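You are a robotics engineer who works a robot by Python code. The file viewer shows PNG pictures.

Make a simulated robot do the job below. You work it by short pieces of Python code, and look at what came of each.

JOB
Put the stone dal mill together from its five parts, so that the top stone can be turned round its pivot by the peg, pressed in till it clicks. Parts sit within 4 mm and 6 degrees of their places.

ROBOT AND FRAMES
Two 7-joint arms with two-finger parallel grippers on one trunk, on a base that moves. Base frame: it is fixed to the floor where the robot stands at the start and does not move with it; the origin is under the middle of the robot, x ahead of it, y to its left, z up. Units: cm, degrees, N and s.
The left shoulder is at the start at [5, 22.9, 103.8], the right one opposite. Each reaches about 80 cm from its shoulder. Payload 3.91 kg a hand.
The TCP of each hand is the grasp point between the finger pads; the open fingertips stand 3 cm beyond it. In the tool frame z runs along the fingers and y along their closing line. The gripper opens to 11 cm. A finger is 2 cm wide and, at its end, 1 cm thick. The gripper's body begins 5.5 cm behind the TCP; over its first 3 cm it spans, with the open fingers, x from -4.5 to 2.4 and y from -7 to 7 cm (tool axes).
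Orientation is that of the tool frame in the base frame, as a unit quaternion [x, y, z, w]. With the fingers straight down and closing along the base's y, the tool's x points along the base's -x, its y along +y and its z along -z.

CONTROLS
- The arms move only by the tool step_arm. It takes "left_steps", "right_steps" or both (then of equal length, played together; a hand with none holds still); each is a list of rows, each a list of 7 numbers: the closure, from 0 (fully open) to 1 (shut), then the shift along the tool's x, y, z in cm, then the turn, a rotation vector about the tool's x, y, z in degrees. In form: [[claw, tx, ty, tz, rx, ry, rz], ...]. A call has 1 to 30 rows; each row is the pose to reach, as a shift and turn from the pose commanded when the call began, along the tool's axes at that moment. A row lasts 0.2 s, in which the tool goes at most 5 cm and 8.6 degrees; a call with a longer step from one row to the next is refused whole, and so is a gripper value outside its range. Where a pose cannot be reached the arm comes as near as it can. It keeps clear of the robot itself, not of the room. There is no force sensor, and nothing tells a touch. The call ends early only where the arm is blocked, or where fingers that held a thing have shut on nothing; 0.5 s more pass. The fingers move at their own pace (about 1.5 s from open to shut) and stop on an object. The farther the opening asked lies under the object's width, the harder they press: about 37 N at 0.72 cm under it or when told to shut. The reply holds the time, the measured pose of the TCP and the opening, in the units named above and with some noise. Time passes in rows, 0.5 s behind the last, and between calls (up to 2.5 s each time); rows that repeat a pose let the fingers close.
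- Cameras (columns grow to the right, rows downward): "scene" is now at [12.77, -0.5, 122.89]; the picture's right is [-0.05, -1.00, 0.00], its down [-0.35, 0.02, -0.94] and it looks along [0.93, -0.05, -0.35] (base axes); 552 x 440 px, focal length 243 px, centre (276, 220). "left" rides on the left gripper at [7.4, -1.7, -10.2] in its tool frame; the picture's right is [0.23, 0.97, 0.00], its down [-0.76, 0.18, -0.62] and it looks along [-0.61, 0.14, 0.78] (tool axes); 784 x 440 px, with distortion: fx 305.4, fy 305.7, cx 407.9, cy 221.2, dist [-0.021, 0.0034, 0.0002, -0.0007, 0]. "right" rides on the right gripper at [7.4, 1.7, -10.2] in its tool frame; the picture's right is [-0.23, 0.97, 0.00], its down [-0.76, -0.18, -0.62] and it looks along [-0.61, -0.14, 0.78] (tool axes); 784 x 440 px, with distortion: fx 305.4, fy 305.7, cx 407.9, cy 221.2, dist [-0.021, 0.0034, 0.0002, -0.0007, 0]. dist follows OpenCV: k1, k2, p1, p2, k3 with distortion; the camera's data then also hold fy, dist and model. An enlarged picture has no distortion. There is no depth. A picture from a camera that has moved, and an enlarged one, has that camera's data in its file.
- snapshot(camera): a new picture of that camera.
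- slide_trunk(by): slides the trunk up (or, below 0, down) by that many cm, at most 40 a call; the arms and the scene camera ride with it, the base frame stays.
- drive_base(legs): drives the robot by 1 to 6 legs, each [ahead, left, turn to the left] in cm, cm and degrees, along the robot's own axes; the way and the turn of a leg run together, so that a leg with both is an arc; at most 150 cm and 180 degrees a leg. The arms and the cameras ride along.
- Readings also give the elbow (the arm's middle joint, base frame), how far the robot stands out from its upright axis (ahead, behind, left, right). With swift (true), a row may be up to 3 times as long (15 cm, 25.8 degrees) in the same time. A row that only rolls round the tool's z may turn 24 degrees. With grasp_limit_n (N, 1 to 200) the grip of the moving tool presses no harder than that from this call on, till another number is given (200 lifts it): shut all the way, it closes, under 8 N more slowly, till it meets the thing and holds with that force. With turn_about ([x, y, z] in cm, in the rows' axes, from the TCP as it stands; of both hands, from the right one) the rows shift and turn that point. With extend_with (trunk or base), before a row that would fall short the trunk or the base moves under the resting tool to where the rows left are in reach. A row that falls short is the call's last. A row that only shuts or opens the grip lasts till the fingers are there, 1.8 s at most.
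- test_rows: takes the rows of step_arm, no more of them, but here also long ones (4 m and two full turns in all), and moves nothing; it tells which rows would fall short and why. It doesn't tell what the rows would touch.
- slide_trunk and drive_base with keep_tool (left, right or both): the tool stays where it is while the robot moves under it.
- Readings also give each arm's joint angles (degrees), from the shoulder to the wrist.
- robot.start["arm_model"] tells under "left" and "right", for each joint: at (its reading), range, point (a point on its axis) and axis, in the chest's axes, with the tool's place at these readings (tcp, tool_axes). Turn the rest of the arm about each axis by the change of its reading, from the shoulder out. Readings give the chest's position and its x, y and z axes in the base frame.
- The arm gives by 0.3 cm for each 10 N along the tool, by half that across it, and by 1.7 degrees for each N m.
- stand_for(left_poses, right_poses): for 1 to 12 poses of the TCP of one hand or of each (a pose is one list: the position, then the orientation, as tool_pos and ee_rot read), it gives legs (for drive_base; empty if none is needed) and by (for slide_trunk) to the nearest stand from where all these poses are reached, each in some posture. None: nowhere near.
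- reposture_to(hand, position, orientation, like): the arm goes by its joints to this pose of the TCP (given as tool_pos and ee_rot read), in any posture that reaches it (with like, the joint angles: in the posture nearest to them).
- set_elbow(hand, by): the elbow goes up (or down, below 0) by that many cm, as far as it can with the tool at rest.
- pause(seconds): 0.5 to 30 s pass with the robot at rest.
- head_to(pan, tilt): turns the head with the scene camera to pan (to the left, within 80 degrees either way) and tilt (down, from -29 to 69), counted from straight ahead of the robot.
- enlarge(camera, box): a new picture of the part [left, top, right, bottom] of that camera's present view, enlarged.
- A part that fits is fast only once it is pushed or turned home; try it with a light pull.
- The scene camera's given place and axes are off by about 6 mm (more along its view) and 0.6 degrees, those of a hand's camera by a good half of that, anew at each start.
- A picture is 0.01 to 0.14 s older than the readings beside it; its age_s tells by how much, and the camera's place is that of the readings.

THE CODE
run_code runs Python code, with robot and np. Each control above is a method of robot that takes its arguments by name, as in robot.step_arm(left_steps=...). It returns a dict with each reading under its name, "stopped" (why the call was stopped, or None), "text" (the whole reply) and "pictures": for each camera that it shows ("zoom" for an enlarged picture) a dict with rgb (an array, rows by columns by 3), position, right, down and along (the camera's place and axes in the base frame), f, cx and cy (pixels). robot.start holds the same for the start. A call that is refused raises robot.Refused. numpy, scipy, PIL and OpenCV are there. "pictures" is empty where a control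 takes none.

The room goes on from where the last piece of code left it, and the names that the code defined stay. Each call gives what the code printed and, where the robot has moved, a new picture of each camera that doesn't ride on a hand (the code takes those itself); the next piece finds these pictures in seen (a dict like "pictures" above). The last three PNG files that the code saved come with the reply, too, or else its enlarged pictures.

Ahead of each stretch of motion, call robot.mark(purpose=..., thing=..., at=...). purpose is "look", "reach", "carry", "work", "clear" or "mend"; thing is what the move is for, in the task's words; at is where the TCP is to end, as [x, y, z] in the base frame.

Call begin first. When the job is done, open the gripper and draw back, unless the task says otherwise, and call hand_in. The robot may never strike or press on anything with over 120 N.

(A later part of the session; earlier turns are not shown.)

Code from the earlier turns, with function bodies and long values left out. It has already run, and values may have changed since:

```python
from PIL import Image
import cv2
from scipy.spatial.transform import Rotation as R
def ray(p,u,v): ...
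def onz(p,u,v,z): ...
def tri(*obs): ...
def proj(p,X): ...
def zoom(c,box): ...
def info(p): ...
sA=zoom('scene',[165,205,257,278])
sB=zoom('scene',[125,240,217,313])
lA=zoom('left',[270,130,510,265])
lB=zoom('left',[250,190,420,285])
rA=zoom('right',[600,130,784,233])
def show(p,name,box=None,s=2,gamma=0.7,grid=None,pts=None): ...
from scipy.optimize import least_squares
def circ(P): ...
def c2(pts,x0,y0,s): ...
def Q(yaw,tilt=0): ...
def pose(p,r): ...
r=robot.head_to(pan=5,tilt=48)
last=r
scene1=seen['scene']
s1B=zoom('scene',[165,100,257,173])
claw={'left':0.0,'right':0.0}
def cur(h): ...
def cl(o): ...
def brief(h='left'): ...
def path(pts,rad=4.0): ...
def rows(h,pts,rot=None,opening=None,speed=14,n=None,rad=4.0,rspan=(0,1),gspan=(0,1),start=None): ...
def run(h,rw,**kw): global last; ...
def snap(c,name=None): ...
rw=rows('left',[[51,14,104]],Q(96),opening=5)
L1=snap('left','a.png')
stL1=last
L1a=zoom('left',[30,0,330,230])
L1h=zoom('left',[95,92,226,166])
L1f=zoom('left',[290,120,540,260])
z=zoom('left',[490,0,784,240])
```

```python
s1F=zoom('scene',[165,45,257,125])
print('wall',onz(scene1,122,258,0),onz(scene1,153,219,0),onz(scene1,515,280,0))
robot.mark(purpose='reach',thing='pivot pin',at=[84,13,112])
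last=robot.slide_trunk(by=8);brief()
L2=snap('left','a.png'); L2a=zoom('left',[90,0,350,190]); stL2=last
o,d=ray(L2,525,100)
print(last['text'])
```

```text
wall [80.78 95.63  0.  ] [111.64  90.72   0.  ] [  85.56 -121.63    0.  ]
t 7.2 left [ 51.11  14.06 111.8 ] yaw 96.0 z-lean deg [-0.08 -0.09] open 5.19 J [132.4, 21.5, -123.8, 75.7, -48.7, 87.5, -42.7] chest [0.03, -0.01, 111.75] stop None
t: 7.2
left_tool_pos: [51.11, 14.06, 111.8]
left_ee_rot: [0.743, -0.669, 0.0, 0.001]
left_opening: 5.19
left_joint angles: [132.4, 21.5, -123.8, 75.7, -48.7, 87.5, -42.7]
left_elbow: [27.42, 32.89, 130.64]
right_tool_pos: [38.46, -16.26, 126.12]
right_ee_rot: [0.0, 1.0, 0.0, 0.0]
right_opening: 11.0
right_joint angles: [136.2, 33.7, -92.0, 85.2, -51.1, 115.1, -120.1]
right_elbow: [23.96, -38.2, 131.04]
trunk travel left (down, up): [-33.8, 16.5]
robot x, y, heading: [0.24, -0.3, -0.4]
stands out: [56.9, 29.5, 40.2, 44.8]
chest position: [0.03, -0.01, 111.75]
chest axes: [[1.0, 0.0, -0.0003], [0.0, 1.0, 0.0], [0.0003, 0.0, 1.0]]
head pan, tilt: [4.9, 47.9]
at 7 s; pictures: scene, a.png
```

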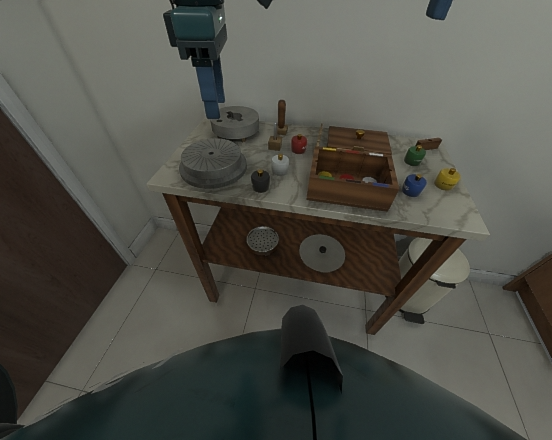

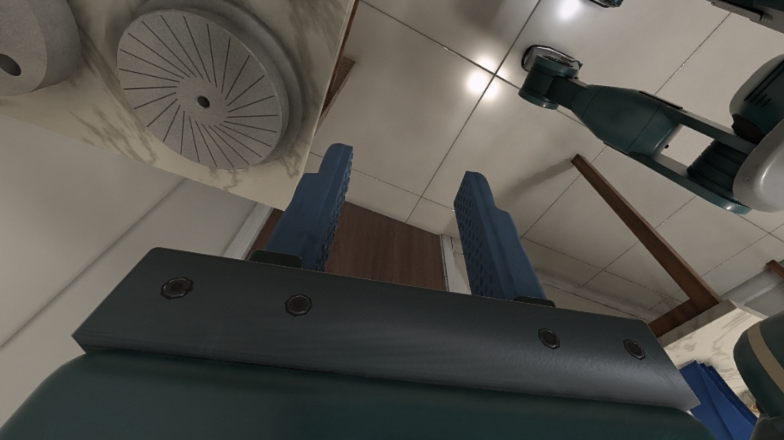

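```python
o,d=ray(L2,519,94); print([o+d*(y-o[1])/d[1] for y in (14,16,18,20)])
s2A=zoom('scene',[205,90,297,163]); s2B=zoom('scene',[168,125,260,198]); s2C=zoom('scene',[385,125,477,198])
last=robot.drive_base(legs=[[32.3,3.5,-4]]);brief()
print(last['text'])
L3=snap('left','a.png'); stL3=last
R3=snap('right','b.png')
```

```text
[array([33.46, 14.  , 74.82]), array([27.87, 16.  , 61.64]), array([22.28, 18.  , 48.45]), array([16.68, 20.  , 35.27])]
t 14.0 left [ 82.5   12.68 111.96] yaw 91.9 z-lean deg [0.16 0.  ] open 5.19 J [132.5, 21.5, -123.7, 75.7, -48.7, 87.5, -42.7] chest [30.63, 2.35, 111.78] stop stopped in leg 1: the robot was blocked (the scanner: something stands in the base's way); the commanded pose is now the measured one
t: 14.0
left_tool_pos: [82.5, 12.68, 111.96]
left_ee_rot: [0.719, -0.695, 0.001, -0.001]
left_opening: 5.19
left_joint angles: [132.5, 21.5, -123.7, 75.7, -48.7, 87.5, -42.7]
left_elbow: [60.16, 32.97, 131.05]
right_tool_pos: [67.78, -16.57, 126.03]
right_ee_rot: [0.035, 0.999, 0.0, 0.0]
right_opening: 11.0
right_joint angles: [136.3, 33.6, -92.0, 85.2, -51.1, 115.2, -120.2]
right_elbow: [51.31, -37.8, 131.28]
trunk travel left (down, up): [-33.8, 16.5]
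robot x, y, heading: [30.48, 2.44, -4.5]
stands out: [56.9, 29.5, 40.2, 44.7]
chest position: [30.63, 2.35, 111.78]
chest axes: [[0.9976, -0.0698, 0.0], [0.0698, 0.9976, 0.0], [0.0, 0.0, 1.0]]
head pan, tilt: [4.9, 47.9]
stopped in leg 1: the robot was blocked (the scanner: something stands in the base's way); the commanded pose is now the measured one
at 14 s; pictures: scene, a.png, b.png
```

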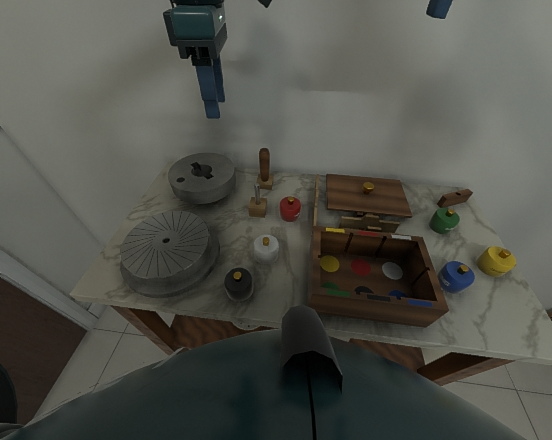

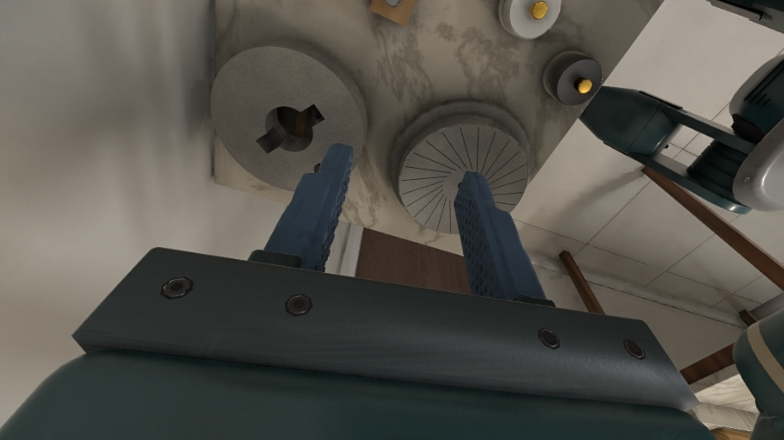

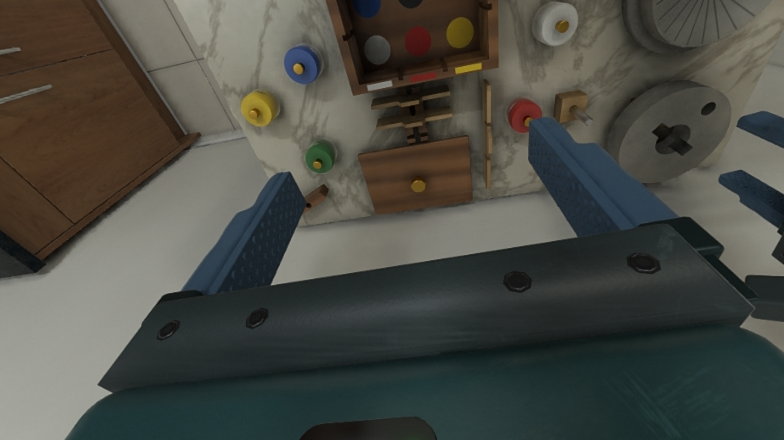

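```python
scene3=seen['scene']
print(robot.stand_for(left_poses=[pose([84,7.3,91],Q(92)),pose([71,24.6,93],Q(92)),pose([88.5,25.5,87.5],Q(60)),pose([93.5,6.4,92],Q(60))],right_poses=[pose([87.3,-42.2,87],Q(-73)),pose([71.3,24.3,97],Q(30))])['text'])
s3P=zoom('scene',[215,145,307,218]); s3H=zoom('scene',[120,205,212,278]); s3S=zoom('scene',[155,140,247,213]); s3B=zoom('scene',[410,170,502,243])
L3S=zoom('left',[170,40,450,200]); L3P=zoom('left',[330,0,461,74]); L3B=zoom('left',[340,95,600,241])
R3P=zoom('right',[500,70,631,144]); R3S=zoom('right',[580,78,770,185]); R3B=zoom('right',[260,140,391,214])
show(s3P,'a.png',None,2,grid=20);show(R3P,'b.png',None,1.5,grid=50);show(L3S,'c.png',None,1.5,grid=50)
```

```text
legs: None
by: None
at 14 s; pictures: scene, a.png, b.png, c.png
```

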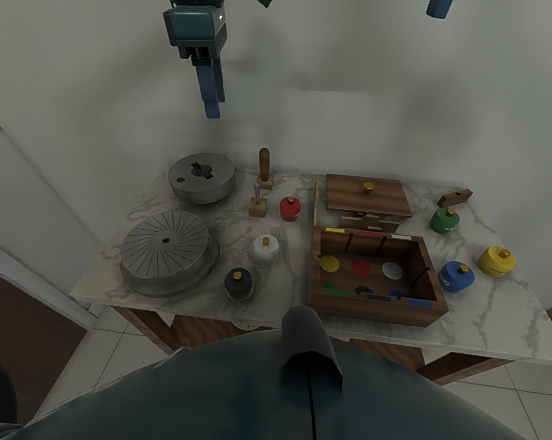

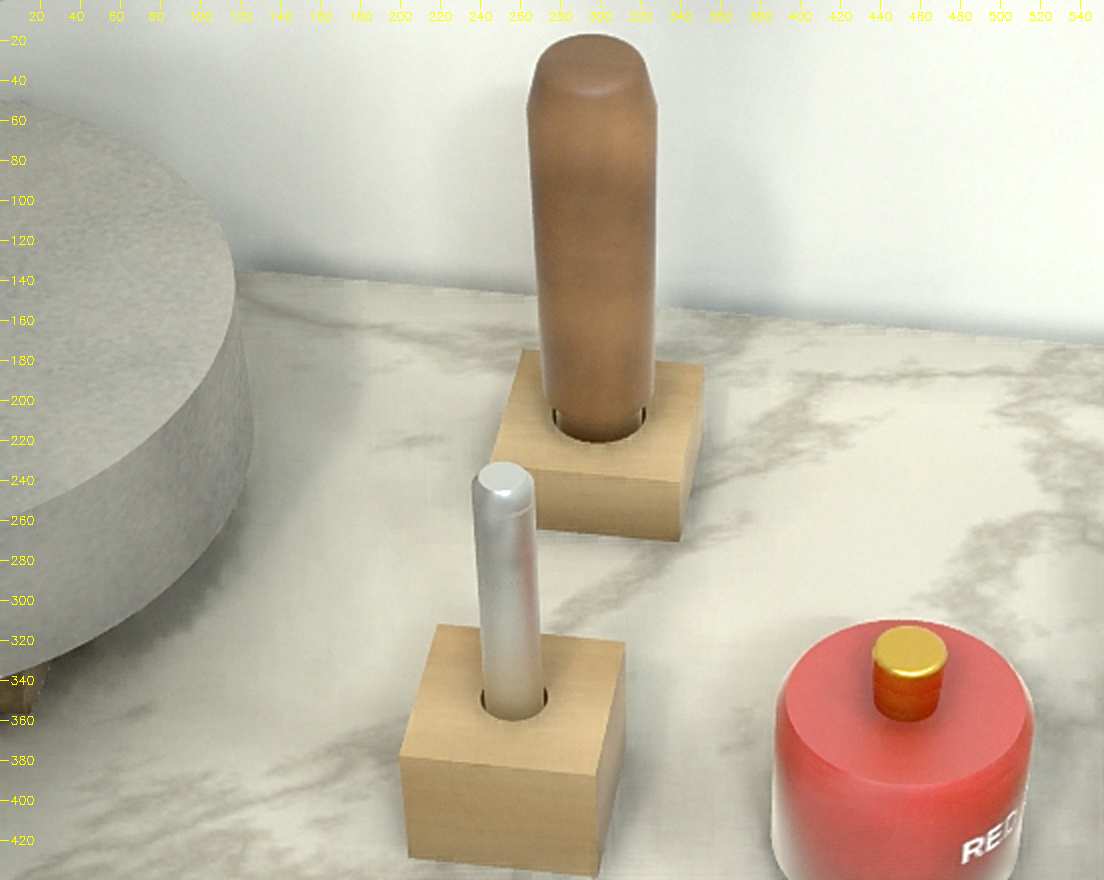

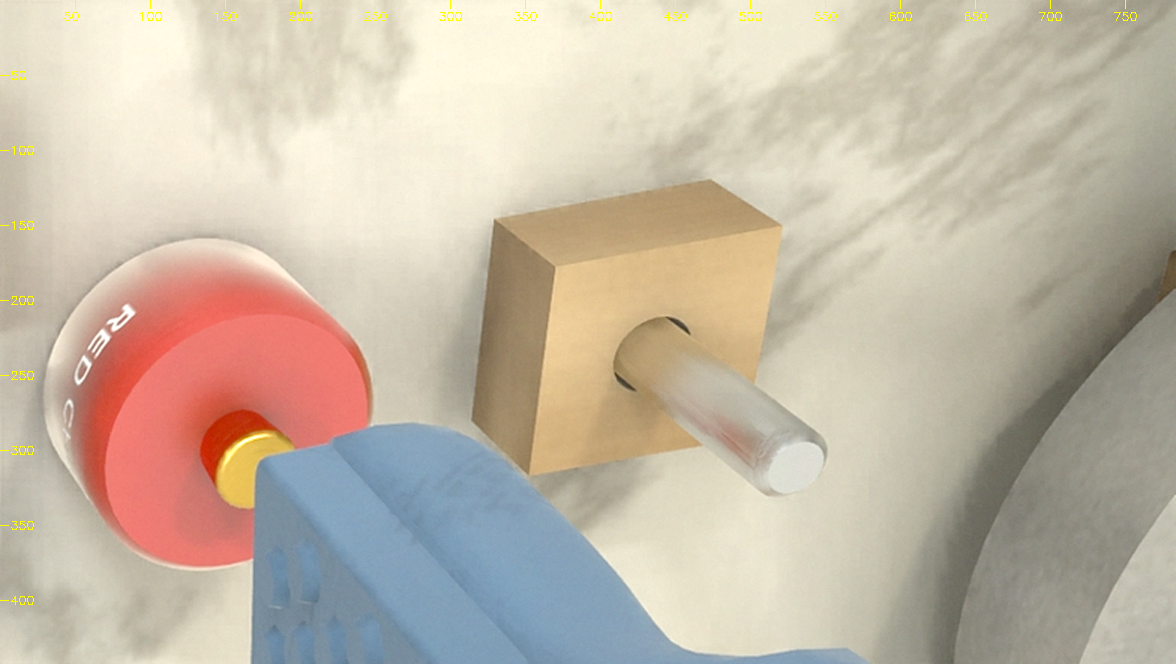

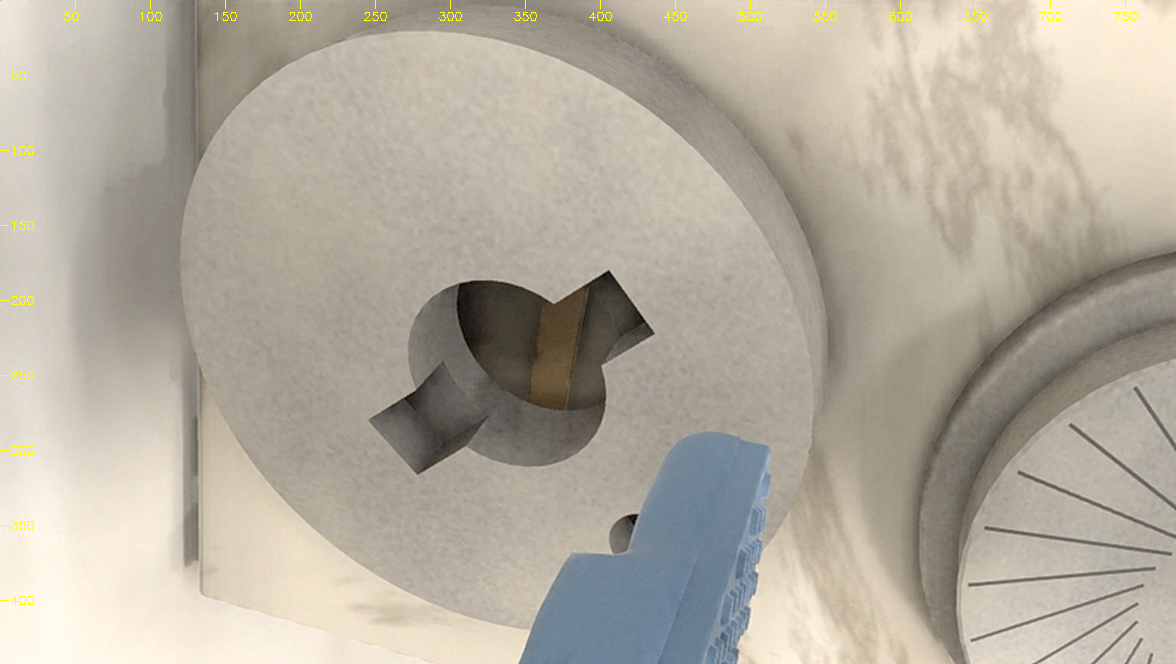

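```python
def tp(h,p,q):
    p0,q0=cur(h)
    rw=[[claw[h]]+[float(x) for x in q0.inv().apply(np.array(p)-p0)]+[float(x) for x in (q0.inv()*q).as_rotvec(degrees=True)]]
    print(h,p,robot.test_rows(**{h+'_steps':rw})['text'],'|',robot.stand_for(**{h+'_poses':[pose(p,q)]})['text'].replace('\n',' '))
tp('left',[84,7.3,91],Q(92));tp('left',[71,24.6,93],Q(92));tp('left',[88.5,25.5,87.5],Q(60));tp('left',[93.5,6.4,92],Q(60));tp('left',[93.5,6.4,92],Q(10,20))
tp('right',[87.3,-42.2,87],Q(-73));tp('right',[71.3,24.3,97],Q(30))
m=robot.start['arm_model']['left'];P=np.array(m['point']);Ax=np.array(m['axis'])
for a in [2,10,20,30,40]:
    w=P[3]+R.from_rotvec(Ax[3]*np.radians(a-m['at'][3])).apply(P[5]-P[3]);print(a,np.linalg.norm(w-P[1]))
```

```text
left [84, 7.3, 91] every row is in reach | legs: [] by: 0.0
left [71, 24.6, 93] every row is in reach | legs: [] by: 0.0
left [88.5, 25.5, 87.5] every row is in reach | legs: [] by: 0.0
left [93.5, 6.4, 92] every row is in reach | legs: [[-7.5, 0.0, 0.0], [0.0, 0.0, -60.0]] by: 0.0
left [93.5, 6.4, 92] every row is in reach | legs: [[-7.5, 0.0, 0.0], [0.0, 0.0, -30.0]] by: 0.0
right [87.3, -42.2, 87] every row is in reach | legs: [[-7.5, -15.0, 0.0], [0.0, 0.0, 60.0]] by: 0.0
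right [71.3, 24.3, 97] right hand would fall short: row 1 (row 1: joint 2 at its end (1 is at the shoulder); short by 5.3 cm and 4.0 degrees; no clear posture reaches the last pose from here; it does with the base 7.1 cm ahead and 7.1 to the left; it does with the tool turned by [14.0, -4.0, 0.0] degrees about the base axes; with extend_with the robot looks for a place from which the rows are in reach) | legs: [[-7.5, 22.5, 0.0]] by: 0.0
2 61.055657460426595
10 61.11207853145775
20 60.76416205708652
30 59.95394752848768
40 58.68760598817428
at 14 s; pictures: scene
```

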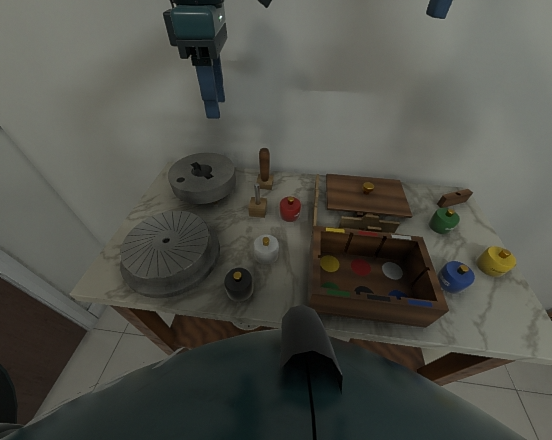

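```python
show(L3P,'a.png',None,1.5,grid=50);show(R3S,'b.png',None,1.5,grid=50);show(s3S,'c.png',None,2,grid=20)
```

```text
at 14 s; pictures: a.png, b.png, c.png
```

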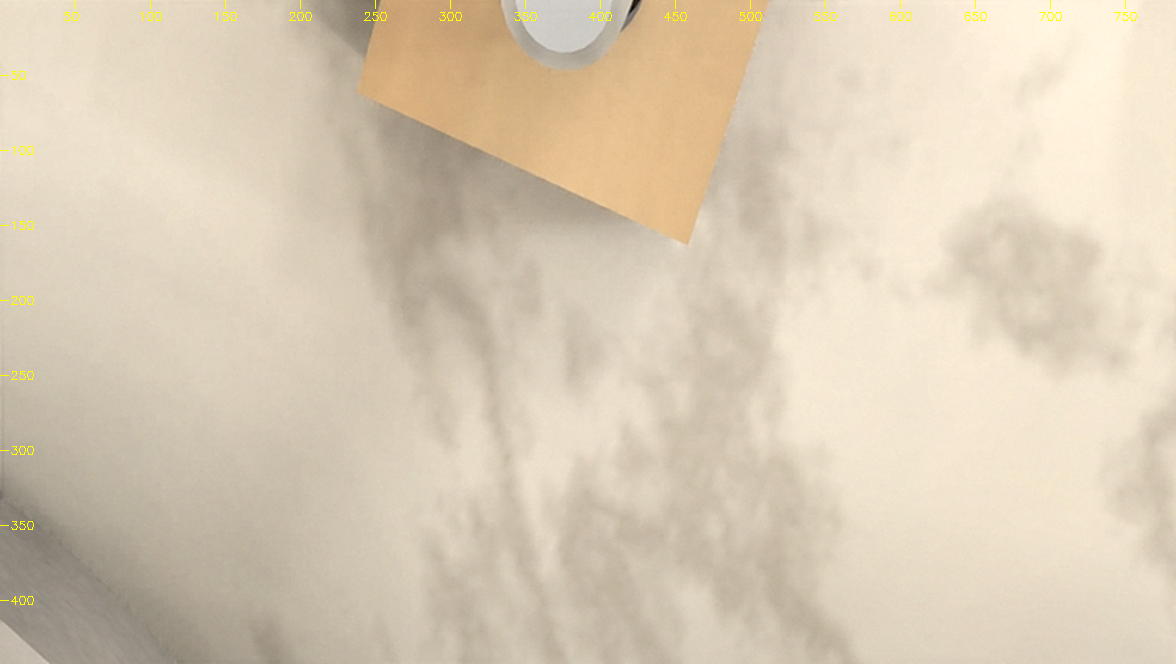

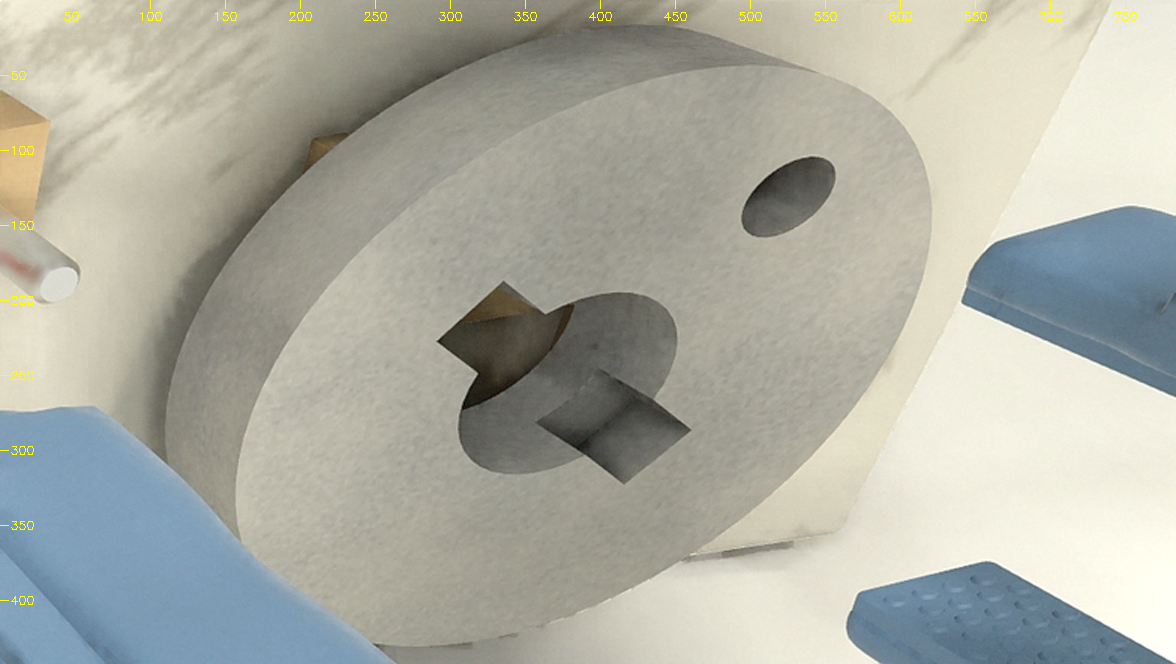

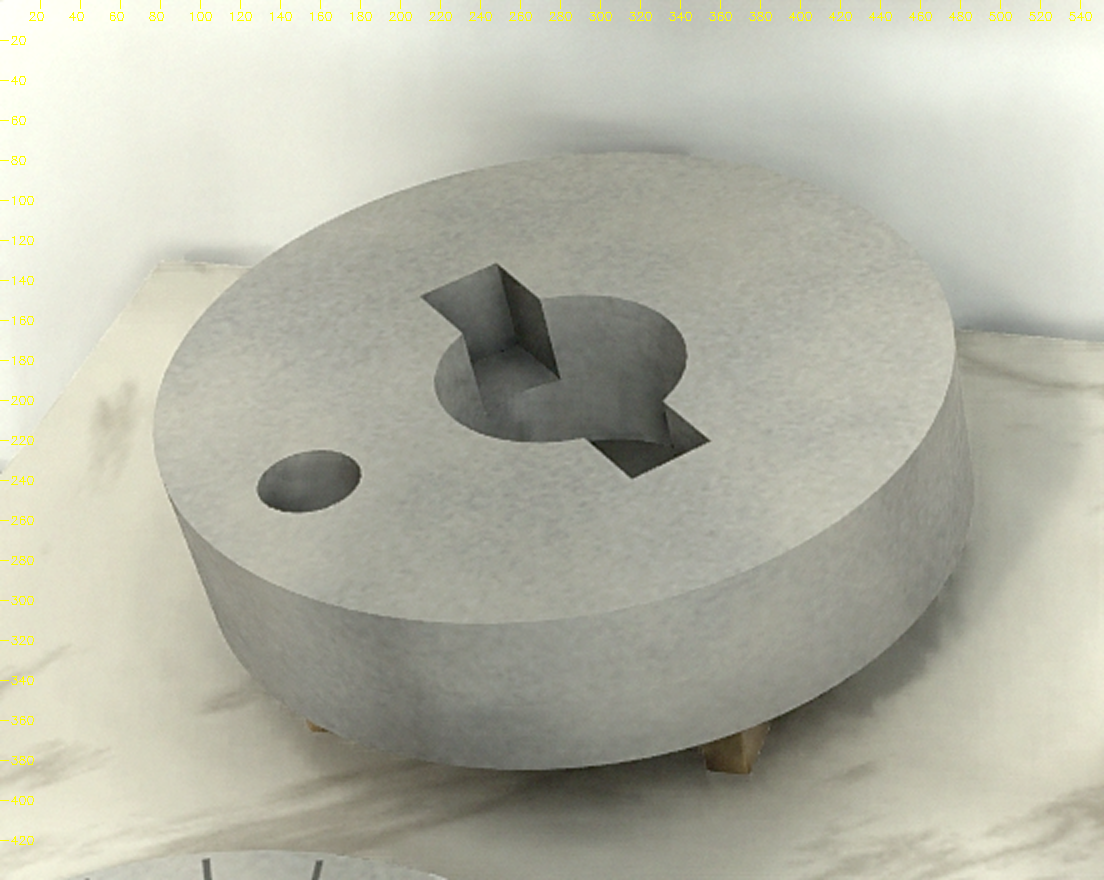

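```python
show(s3H,'a.png',None,2,grid=20);show(L1f,'b.png',None,1.5,grid=50);show(s1F,'c.png',None,2,grid=20)
```

```text
at 14 s; pictures: a.png, b.png, c.png
```

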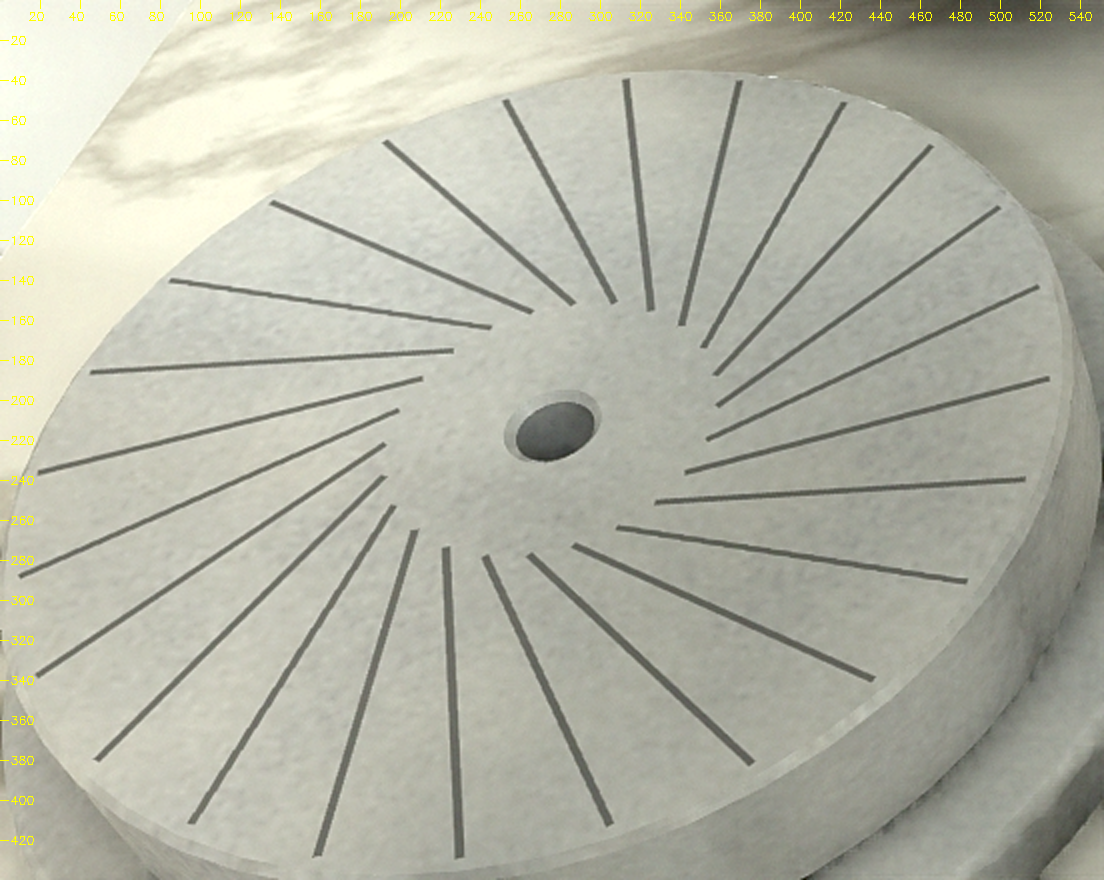

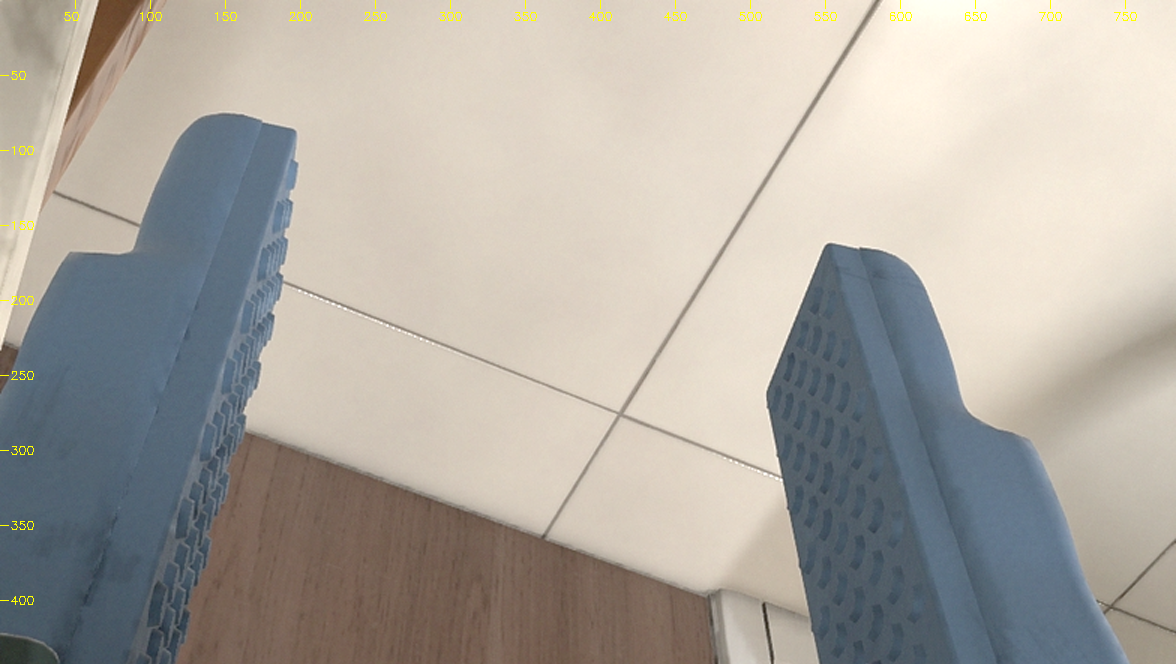

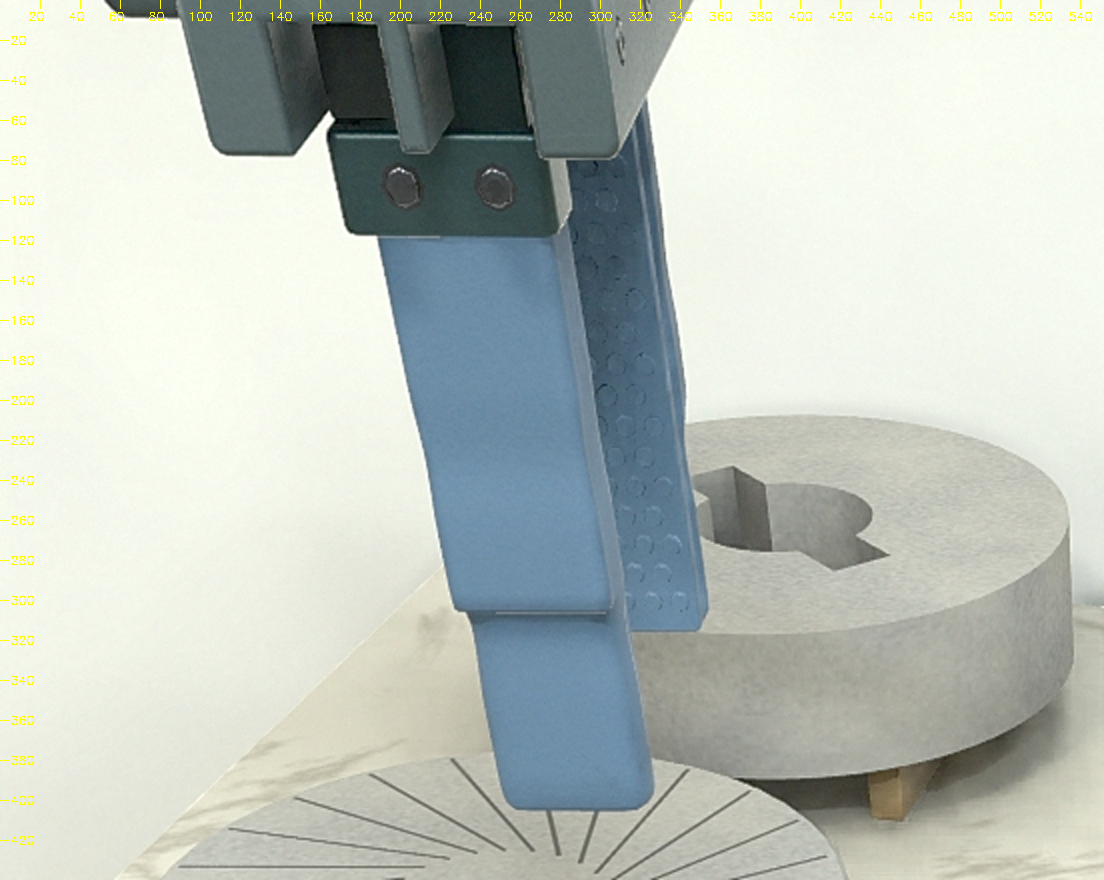

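```python
OBS=[]  # cam, pic, name, u, v
TOBS=[] # cam, pic, world point, u, v, sigma_cm
def add(cam,p,d,x0=0,y0=0,s=1):
    for k,q in d.items():
        u,v=c2([q],x0,y0,s)[0];OBS.append((cam,p,k,u,v))
add('scene',sA,dict(S1=(369,174),S2=(454,149),S3=(687,270),S4=(601,299),PH=(237.5,310.5)),30,100,3)
add('scene',sA,dict(NLt=(52,750),NRt=(273,757),NLb=(59,895),NRb=(277,903),FLt=(98,648),FRt=(309,655)),390,50,3)
add('scene',s3P,dict(NLt=(400,756),NRt=(595,775),NLb=(409,858),NRb=(597,877),FLt=(437,624),FRt=(625,643),PT=(502,476.5)),0,0,2)
add('scene',s3S,dict(S1=(421,296),S2=(497,263),S3=(710,440),S4=(633,478),PH=(309.5,481)),0,0,2)
add('scene',s3H,dict(H=(552.5,425.5)),0,0,2)
add('scene',sB,dict(H=(272.5,181.5)))
add('left',lB,dict(NLt=(217,212),NRt=(114,187),NLb=(237,165),NRb=(140,141),FLt=(207,278),FRt=(108,256),H=(650,76)))
add('left',L3P,dict(FLt=(358,92),NLt=(688,245)),0,0,1.5)
add('left',L3S,dict(S1=(418,474),S2=(369,419),S3=(609,270),S4=(655,333)),0,0,1.5)
add('left',L1h,dict(H=(567.5,341.5)),0,0,1.5)
add('right',R3P,dict(NLt=(782,225),NRt=(555,266),NLb=(711,179),NRb=(495,219),FRt=(529,475),PT=(795,466.5)),0,0,1.5)
add('right',R3S,dict(S1=(691,430),S2=(624,484),S3=(437,341),S4=(503,281),PH=(788.5,197)),0,0,1.5)
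add('right',rA,dict(H=(356.5,339)))
MOUNT={c:np.zeros(6) for c in ['scene','left','right']};VN={};PTS={}
def vkey(p): return tuple(np.round(p['position'],2))
def corr(p,e):
    A=np.array([p['right'],p['down'],p['along']]).T
    A2=A@R.from_rotvec(np.radians(e[3:])).as_matrix()
    q=dict(p);q['position']=np.array(p['position'])+A@e[:3];q['right'],q['down'],q['along']=A2.T;return q
def C(cam,p): return corr(p,MOUNT[cam]+VN.get(vkey(p),0))
def ba(verbose=True,sp=0.03,sr=0.05):
    names=sorted({o[2] for o in OBS if sum(1 for q in OBS if q[2]==o[2] and vkey(q[1])!=vkey(o[1]))>0})
    views=sorted({vkey(o[1]) for o in OBS+TOBS});cams=list(MOUNT)
    X0=np.array([tri(*[(C(o[0],o[1]),o[3],o[4]) for o in OBS if o[2]==n])[0] for n in names])
    grp={}
    for o in OBS:
        if o[2] in names: grp.setdefault(id(o[1]),[o[0],o[1],[],[]]);grp[id(o[1])][2].append(names.index(o[2]));grp[id(o[1])][3].append(o[3:5])
    def un(x): return x[:18].reshape(3,6),x[18:18+6*len(views)].reshape(-1,6),x[18+6*len(views):].reshape(-1,3)
    def f(x,rep=False):
        M,V,X=un(x);res=[]
        for cam,p,idx,uv in grp.values():
            e=proj(corr(p,M[cams.index(cam)]+V[views.index(vkey(p))]),X[idx])-np.array(uv);res.append(e.ravel()/0.8)
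            if rep: print(cam,vkey(p)[0],len(idx),'rms %.2f'%np.sqrt((e**2).mean()),[(names[i],q.round(1)) for i,q in zip(idx,e) if np.abs(q).max()>2])
        for cam,p,W,u,v,sg in TOBS:
            q=corr(p,M[cams.index(cam)]);e=(proj(q,W)[0]-[u,v])/p['f']*((W-q['position'])@q['along']);res.append(e/sg)
            if rep: print('tool',cam,e.round(2),end='; ')
        res+=[(M/np.array([[.5,.5,.8,.6,.6,.6],[.3]*3+[.35]*3,[.3]*3+[.35]*3])).ravel(),(V/np.array([sp]*3+[sr]*3)).ravel()]
        return np.concatenate(res)
    x0=np.r_[np.ravel([MOUNT[c] for c in cams]),np.ravel([VN.get(v,np.zeros(6)) for v in views]),X0.ravel()]
    s=least_squares(f,x0,loss='soft_l1',f_scale=2.5,max_nfev=40);M,V,X=un(s.x)
    for i,c in enumerate(cams): MOUNT[c]=M[i]
    for i,v in enumerate(views): VN[v]=V[i]
    for i,n in enumerate(names): PTS[n]=X[i]
    if verbose: f(s.x,True);print();print(np.c_[np.array(views),V])
    print(MOUNT,'cost',s.cost);print({n:PTS[n].round(2).tolist() for n in names if n[0]!='g'})
ba()
def tw(st,h,x): return np.array(st[h+'_tool_pos'])+R.from_quat(st[h+'_ee_rot']).apply(x)
for x in [(1,-2.6,3),(1,2.6,3),(-1,2.6,3)]: print(proj(L1f,tw(stL1,'left',x))*1.5,proj(C('left',L1f),tw(stL1,'left',x))*1.5)
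```

```text
scene 12.77 11 rms 0.28 []
scene 41.77 7 rms 0.28 []
scene 41.77 5 rms 0.16 []
scene 41.77 1 rms 0.18 []
scene 12.77 1 rms 0.10 []
left 42.64 7 rms 0.42 []
left 84.29 2 rms 0.23 []
left 84.29 4 rms 0.19 []
left 53.32 1 rms 0.03 []
right 60.34 6 rms 0.18 []
right 60.34 5 rms 0.10 []
right 30.88 1 rms 0.07 []

[[ 12.77  -0.5  122.89   0.    -0.     0.     0.01   0.01   0.  ]
 [ 30.88 -14.43 128.28   0.     0.    -0.    -0.     0.02   0.  ]
 [ 41.77   2.19 126.46  -0.     0.01  -0.    -0.01  -0.01  -0.01]
 [ 42.64  20.4  127.42   0.     0.    -0.    -0.01  -0.     0.01]
 [ 53.32   6.9  114.16   0.    -0.     0.     0.     0.     0.  ]
 [ 60.34 -14.3  136.32  -0.    -0.     0.01  -0.    -0.02  -0.01]
 [ 84.29   5.42 122.08  -0.     0.     0.    -0.     0.    -0.01]]
{'scene': array([-0.04,  0.3 , -0.06,  0.63,  0.59, -0.53]), 'left': array([ 0.09, -0.13, -0.02, -0.13,  0.11,  0.18]), 'right': array([ 0.02,  0.1 ,  0.26, -0.38, -0.08, -0.17])} cost 8.489824910773503
{'FLt': [87.3, 8.61, 85.05], 'FRt': [86.87, 4.66, 85.06], 'H': [71.54, 24.48, 86.97], 'NLb': [83.34, 9.05, 82.12], 'NLt': [83.32, 9.05, 85.1], 'NRb': [82.93, 5.11, 82.08], 'NRt': [82.87, 5.08, 85.11], 'PH': [89.71, 26.32, 88.09], 'PT': [85.05, 6.85, 90.91], 'S1': [96.38, 25.7, 88.09], 'S2': [97.72, 24.31, 88.08], 'S3': [91.36, 18.28, 88.09], 'S4': [90.01, 19.64, 88.1]}
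[[308.61 108.12]] [[295.08 119.76]]
[[810.58 216.74]] [[797.51 226.26]]
[[750.02 372.57]] [[738.18 381.1 ]]
at 14 s; pictures: none, as the robot has not moved
```

```python
def grooves(cam,p,z=None):
    q=C(cam,p);H=PTS['H'];N=900;s=50.
    gx,gy=np.meshgrid((np.arange(N)-N/2)/s,(np.arange(N)-N/2)/s)
    uv=proj(q,np.c_[H[0]+gx.ravel(),H[1]+gy.ravel(),np.full(N*N,H[2])]).reshape(N,N,2).astype(np.float32)
    g=cv2.cvtColor(p['rgb'],cv2.COLOR_RGB2GRAY).astype(np.float32)
    im=cv2.remap(g,uv[...,0],uv[...,1],cv2.INTER_LINEAR)
    bg=cv2.medianBlur(im.astype(np.uint8),31).astype(np.float32)+1
    m=((im/bg<0.76)&(np.hypot(gx,gy)<8.4)&(np.hypot(gx,gy)>2)&(im>3)).astype(np.uint8)
    n,lab=cv2.connectedComponents(m);out=[]
    for i in range(1,n):
        P=np.c_[gx[lab==i],gy[lab==i]]
        if len(P)<300: continue
        c=P.mean(0);U,S,Vt=np.linalg.svd(P-c,full_matrices=False);d=Vt[0]*np.sign(Vt[0]@c)
        t=(P-c)@d;L=t.max()-t.min()
        if S[1]/np.sqrt(len(P))>0.09: continue
        out.append((L,c+d*t.min(),c+d*t.max()))
    return out,q
o,_=grooves('scene',s3H)
print(np.array(sorted([[np.degrees(np.arctan2(b[1],b[0])),L,np.linalg.norm(a),np.linalg.norm(b)] for L,a,b in o])))
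```

```text
[[-171.4     6.04    2.68    8.24]
 [-156.36    6.03    2.68    8.23]
 [-141.32    6.05    2.65    8.23]
 [-126.28    6.04    2.66    8.23]
 [-111.23    6.05    2.66    8.24]
 [ -96.25    6.04    2.66    8.23]
 [ -81.17    6.04    2.65    8.22]
 [ -66.06    6.02    2.66    8.22]
 [ -50.95    6.03    2.67    8.25]
 [ -35.83    6.04    2.66    8.25]
 [ -20.81    6.04    2.69    8.28]
 [  -5.85    6.03    2.71    8.29]
 [   8.95    6.06    2.72    8.33]
 [  23.84    6.04    2.74    8.33]
 [  38.72    6.05    2.73    8.32]
 [  53.61    6.05    2.74    8.32]
 [  68.53    6.06    2.74    8.32]
 [  83.48    6.05    2.74    8.29]
 [  98.34    6.05    2.72    8.28]
 [ 113.38    6.02    2.73    8.25]
 [ 128.46    6.03    2.72    8.26]
 [ 143.59    6.04    2.69    8.23]
 [ 158.65    6.05    2.69    8.24]
 [ 173.7     6.03    2.68    8.23]]
at 14 s; pictures: none, as the robot has not moved
```

```python
def addg(cam,p):
    o,q=grooves(cam,p);H=PTS['H'];k=0
    for L,a,b in o:
        if abs(L-6.04)>0.15: continue
        ang=(np.degrees(np.arctan2(b[1],b[0]))-8.7)/15;i=int(round(ang))
        if abs(ang-i)>0.3 or i%3: continue
        c=(a+b)/2;u,v=proj(q,[H[0]+c[0],H[1]+c[1],H[2]])[0];OBS.append((cam,p,'g%d'%(i%24),u,v));k+=1
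    return k
print([addg(*a) for a in [('scene',s3H),('scene',sB),('scene',s1B),('scene',s2B),('left',lA),('left',L1a),('left',L2a),('left',L3B),('right',rA)]])
for x,q in [((0.97,-2.74,2.97),(297,129)),((0.97,2.74,2.97),(828,243)),((-0.97,2.74,2.97),(766,398))]:
    TOBS.append(('left',L1f,tw(stL1,'left',x),*c2([q],0,0,1.5)[0],0.06))
ba()
PT=PTS['PT']
robot.mark(purpose='reach',thing='pivot pin',at=[float(PT[0]),float(PT[1]),91.0])
rw=rows('left',[[PT[0],PT[1],102],[PT[0],PT[1],96]],Q(92),opening=4)
print(robot.test_rows(left_steps=rw)['text'])
```

```text
[8, 8, 7, 7, 8, 8, 8, 5, 3]
scene 12.77 11 rms 0.26 []
scene 41.77 7 rms 0.27 []
scene 41.77 5 rms 0.11 []
scene 41.77 9 rms 0.17 []
scene 12.77 9 rms 0.16 []
left 42.64 7 rms 0.46 []
left 84.29 2 rms 0.17 []
left 84.29 4 rms 0.21 []
left 53.32 1 rms 0.31 []
right 60.34 6 rms 0.18 []
right 60.34 5 rms 0.15 []
right 30.88 4 rms 0.16 []
scene 11.18 7 rms 0.34 []
scene 11.21 7 rms 0.18 []
left 42.64 8 rms 0.21 []
left 53.32 8 rms 0.20 []
left 53.49 8 rms 0.14 []
left 84.29 5 rms 0.27 []
tool left [-0.06  0.01]; tool left [-0.02  0.01]; tool left [-0.01 -0.04]; 
[[ 11.18   0.71 118.48   0.     0.    -0.    -0.    -0.    -0.01]
 [ 11.21   0.71 126.45   0.     0.     0.    -0.01   0.    -0.  ]
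 [ 12.77  -0.5  122.89   0.    -0.01   0.01   0.01   0.01   0.02]
 [ 30.88 -14.43 128.28   0.     0.    -0.    -0.01   0.01   0.01]
 [ 41.77   2.19 126.46  -0.     0.    -0.     0.    -0.01  -0.01]
 [ 42.64  20.4  127.42   0.01   0.01  -0.    -0.02  -0.     0.03]
 [ 53.32   6.9  114.16  -0.01  -0.02  -0.01   0.03  -0.04   0.02]
 [ 53.49   6.84 122.02   0.02   0.02   0.02  -0.05   0.05  -0.01]
 [ 60.34 -14.3  136.32  -0.    -0.     0.01   0.    -0.01  -0.01]
 [ 84.29   5.42 122.08   0.    -0.02   0.     0.04   0.01  -0.03]]
{'scene': array([-0.01,  0.21,  0.08,  0.49,  0.55, -0.6 ]), 'left': array([-0.07, -0.29,  0.17, -0.2 ,  0.26,  0.04]), 'right': array([ 0.07,  0.16,  0.48, -0.39, -0.02, -0.34])} cost 19.119466147640857
{'FLt': [87.42, 8.64, 84.87], 'FRt': [87.02, 4.69, 84.87], 'H': [71.53, 24.46, 86.91], 'NLb': [83.47, 9.08, 81.92], 'NLt': [83.44, 9.07, 84.91], 'NRb': [83.07, 5.13, 81.89], 'NRt': [83.01, 5.1, 84.92], 'PH': [89.77, 26.35, 87.92], 'PT': [85.17, 6.87, 90.75], 'S1': [96.42, 25.73, 87.93], 'S2': [97.76, 24.35, 87.92], 'S3': [91.44, 18.31, 87.92], 'S4': [90.08, 19.67, 87.94]}
every row is in reach
at 14 s; pictures: scene
```

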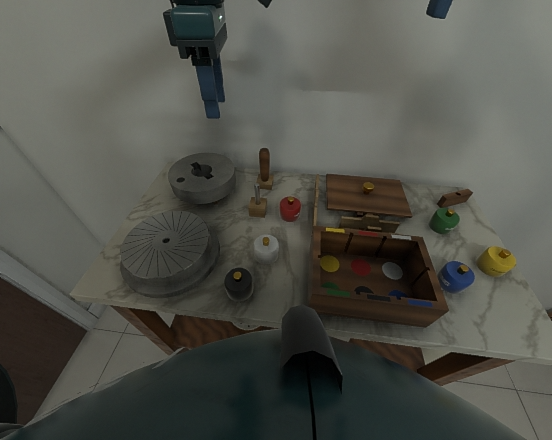

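```python
run('left',rw);stL4=last
def zat(cam,X,w=None,pic=None):
    p=snap(cam) if pic is None else pic
    u,v=proj(C(cam,p),X)[0];H,W=p['rgb'].shape[:2]
    w=w or int(np.ceil(W/6));h=int(round(w*H/W))
    x0=int(np.clip(u-w/2,0,W-w));y0=int(np.clip(v-h/2,0,H-h))
    return zoom(cam,[x0,y0,x0+w,y0+h])
L4=snap('left','a.png'); L4P=zoom('left',[270,60,530,206]); s4P=zat('scene',PT+[0,0,0])
show(L4P,'b.png',None,1.5,grid=50,pts=proj(C('left',L4P),[PTS[k] for k in ['PT','NLt','NRt','FLt','FRt']]))
show(s4P,'c.png',None,2,grid=20,pts=proj(C('scene',s4P),[tw(last,'left',[x,y,3]) for x in (-1,1) for y in (-last['left_opening']/2-.14,last['left_opening']/2+1)]))
```

```text
t 15.9 left [85.17  6.68 96.11] yaw 91.9 z-lean deg [0. 0.] open 3.88 J [115.4, 12.1, -127.3, 73.1, -55.0, 70.8, -37.6] chest [30.58, 2.2, 111.86] stop None
at 16 s; pictures: scene, a.png, b.png, c.png
```

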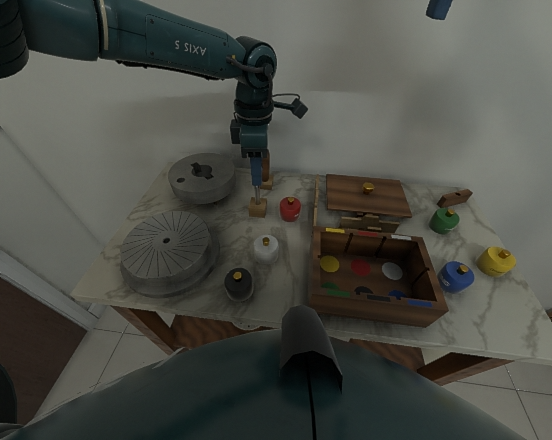

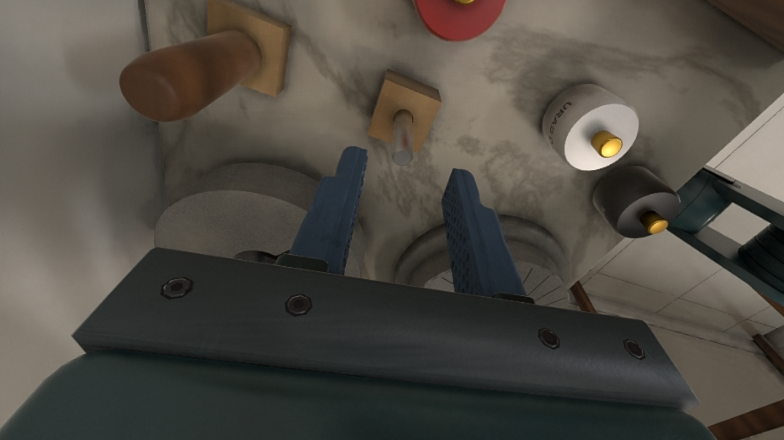

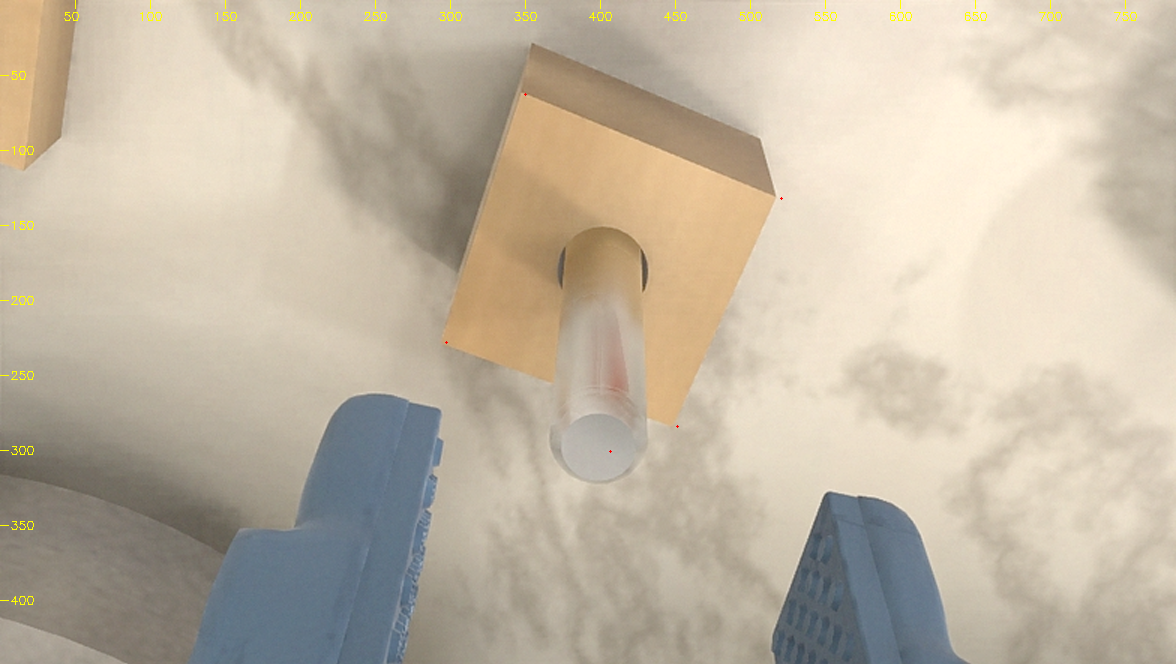

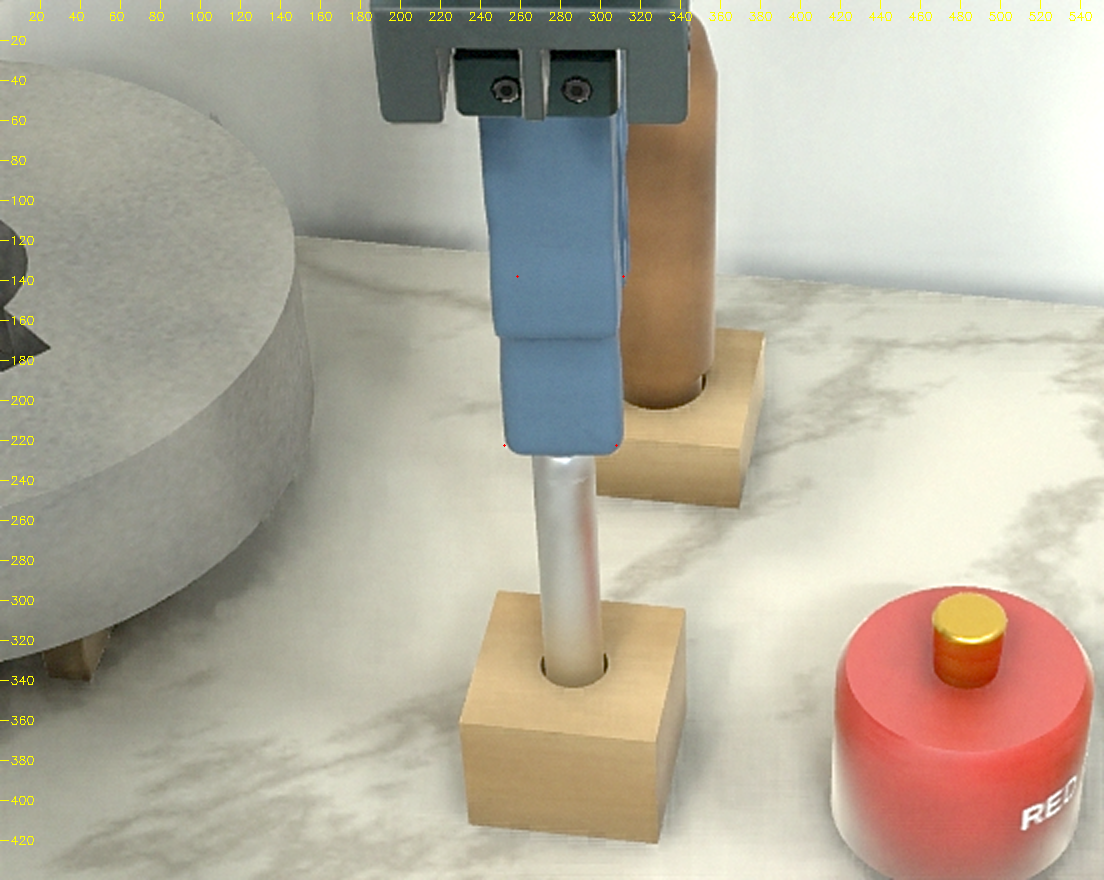

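```python
add('left',L4P,dict(FRt=(520,93),NRt=(776,198),NRb=(760,138),NLt=(675,427),FLt=(442,344),PT=(598,447)),0,0,1.5)
add('scene',s4P,dict(NLt=(460,723),NRt=(655,742),NLb=(469,824),NRb=(657,843),FLt=(498,591),FRt=(685,609)),0,0,2)
for x,q in [((0.97,-2.09,2.97),(441,408)),((0.97,2.09,2.97),(826,491)),((-0.97,2.09,2.97),(772,640))]:
    TOBS.append(('left',L4P,tw(stL4,'left',x),*c2([q],0,0,1.5)[0],0.06))
ba()
L4G=zoom('left',[90,0,330,135]); show(L4G,'a.png',None,1.5,grid=50)
R4P=zat('right',PT+[0,0,1],160); show(R4P,'b.png',None,1.5,grid=50,pts=proj(C('right',R4P),[tw(last,'left',[x,y,3]) for x in (-1,1) for y in (-2.09,2.09)]))
```

```text
scene 12.77 11 rms 0.26 []
scene 41.77 7 rms 0.29 []
scene 41.77 5 rms 0.13 []
scene 41.77 9 rms 0.17 []
scene 12.77 9 rms 0.16 []
left 42.64 7 rms 0.59 []
left 84.29 2 rms 0.35 []
left 84.29 4 rms 0.19 []
left 53.32 1 rms 0.35 []
right 60.34 6 rms 0.28 []
right 60.34 5 rms 0.12 []
right 30.88 4 rms 0.17 []
scene 11.18 7 rms 0.34 []
scene 11.21 7 rms 0.18 []
left 42.64 8 rms 0.21 []
left 53.32 8 rms 0.18 []
left 53.49 8 rms 0.13 []
left 84.29 5 rms 0.25 []
left 87.05 6 rms 0.47 []
scene 41.77 6 rms 0.21 []
tool left [-0.05 -0.04]; tool left [-0.03 -0.03]; tool left [-0.02 -0.08]; tool left [-0.07  0.05]; tool left [0.02 0.06]; tool left [0.01 0.04]; 
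[[ 11.18   0.71 118.48   0.     0.    -0.    -0.01   0.    -0.01]
 [ 11.21   0.71 126.45   0.     0.     0.    -0.01   0.01  -0.  ]
 [ 12.77  -0.5  122.89   0.    -0.01   0.01   0.01   0.01   0.02]
 [ 30.88 -14.43 128.28   0.     0.    -0.    -0.01   0.01   0.  ]
 [ 41.77   2.19 126.46  -0.     0.    -0.01   0.01  -0.01  -0.01]
 [ 41.77   2.19 126.53  -0.    -0.    -0.     0.01  -0.01  -0.  ]
 [ 42.64  20.4  127.42   0.02   0.02  -0.    -0.04   0.02   0.02]
 [ 53.32   6.9  114.16  -0.01  -0.02  -0.02   0.03  -0.05   0.02]
 [ 53.49   6.84 122.02   0.02   0.02   0.02  -0.04   0.04  -0.01]
 [ 60.34 -14.3  136.32  -0.     0.     0.01   0.    -0.01  -0.01]
 [ 84.29   5.42 122.08  -0.    -0.02  -0.     0.04   0.01  -0.04]
 [ 87.05  -0.58 106.16   0.02  -0.     0.01  -0.     0.01   0.01]]
{'scene': array([-0.03,  0.18,  0.03,  0.54,  0.56, -0.61]), 'left': array([-0.06, -0.24,  0.12, -0.2 ,  0.22,  0.01]), 'right': array([ 0.03,  0.41,  0.48, -0.23,  0.03, -0.38])} cost 27.55613448614069
{'FLt': [87.45, 8.66, 84.98], 'FRt': [87.07, 4.7, 84.95], 'H': [71.56, 24.47, 86.99], 'NLb': [83.49, 9.08, 82.02], 'NLt': [83.47, 9.08, 85.01], 'NRb': [83.07, 5.12, 82.01], 'NRt': [83.06, 5.11, 85.0], 'PH': [89.79, 26.36, 88.03], 'PT': [85.29, 6.91, 90.75], 'S1': [96.44, 25.74, 88.04], 'S2': [97.78, 24.35, 88.03], 'S3': [91.46, 18.31, 88.03], 'S4': [90.11, 19.68, 88.04]}
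at 16 s; pictures: a.png, b.png
```

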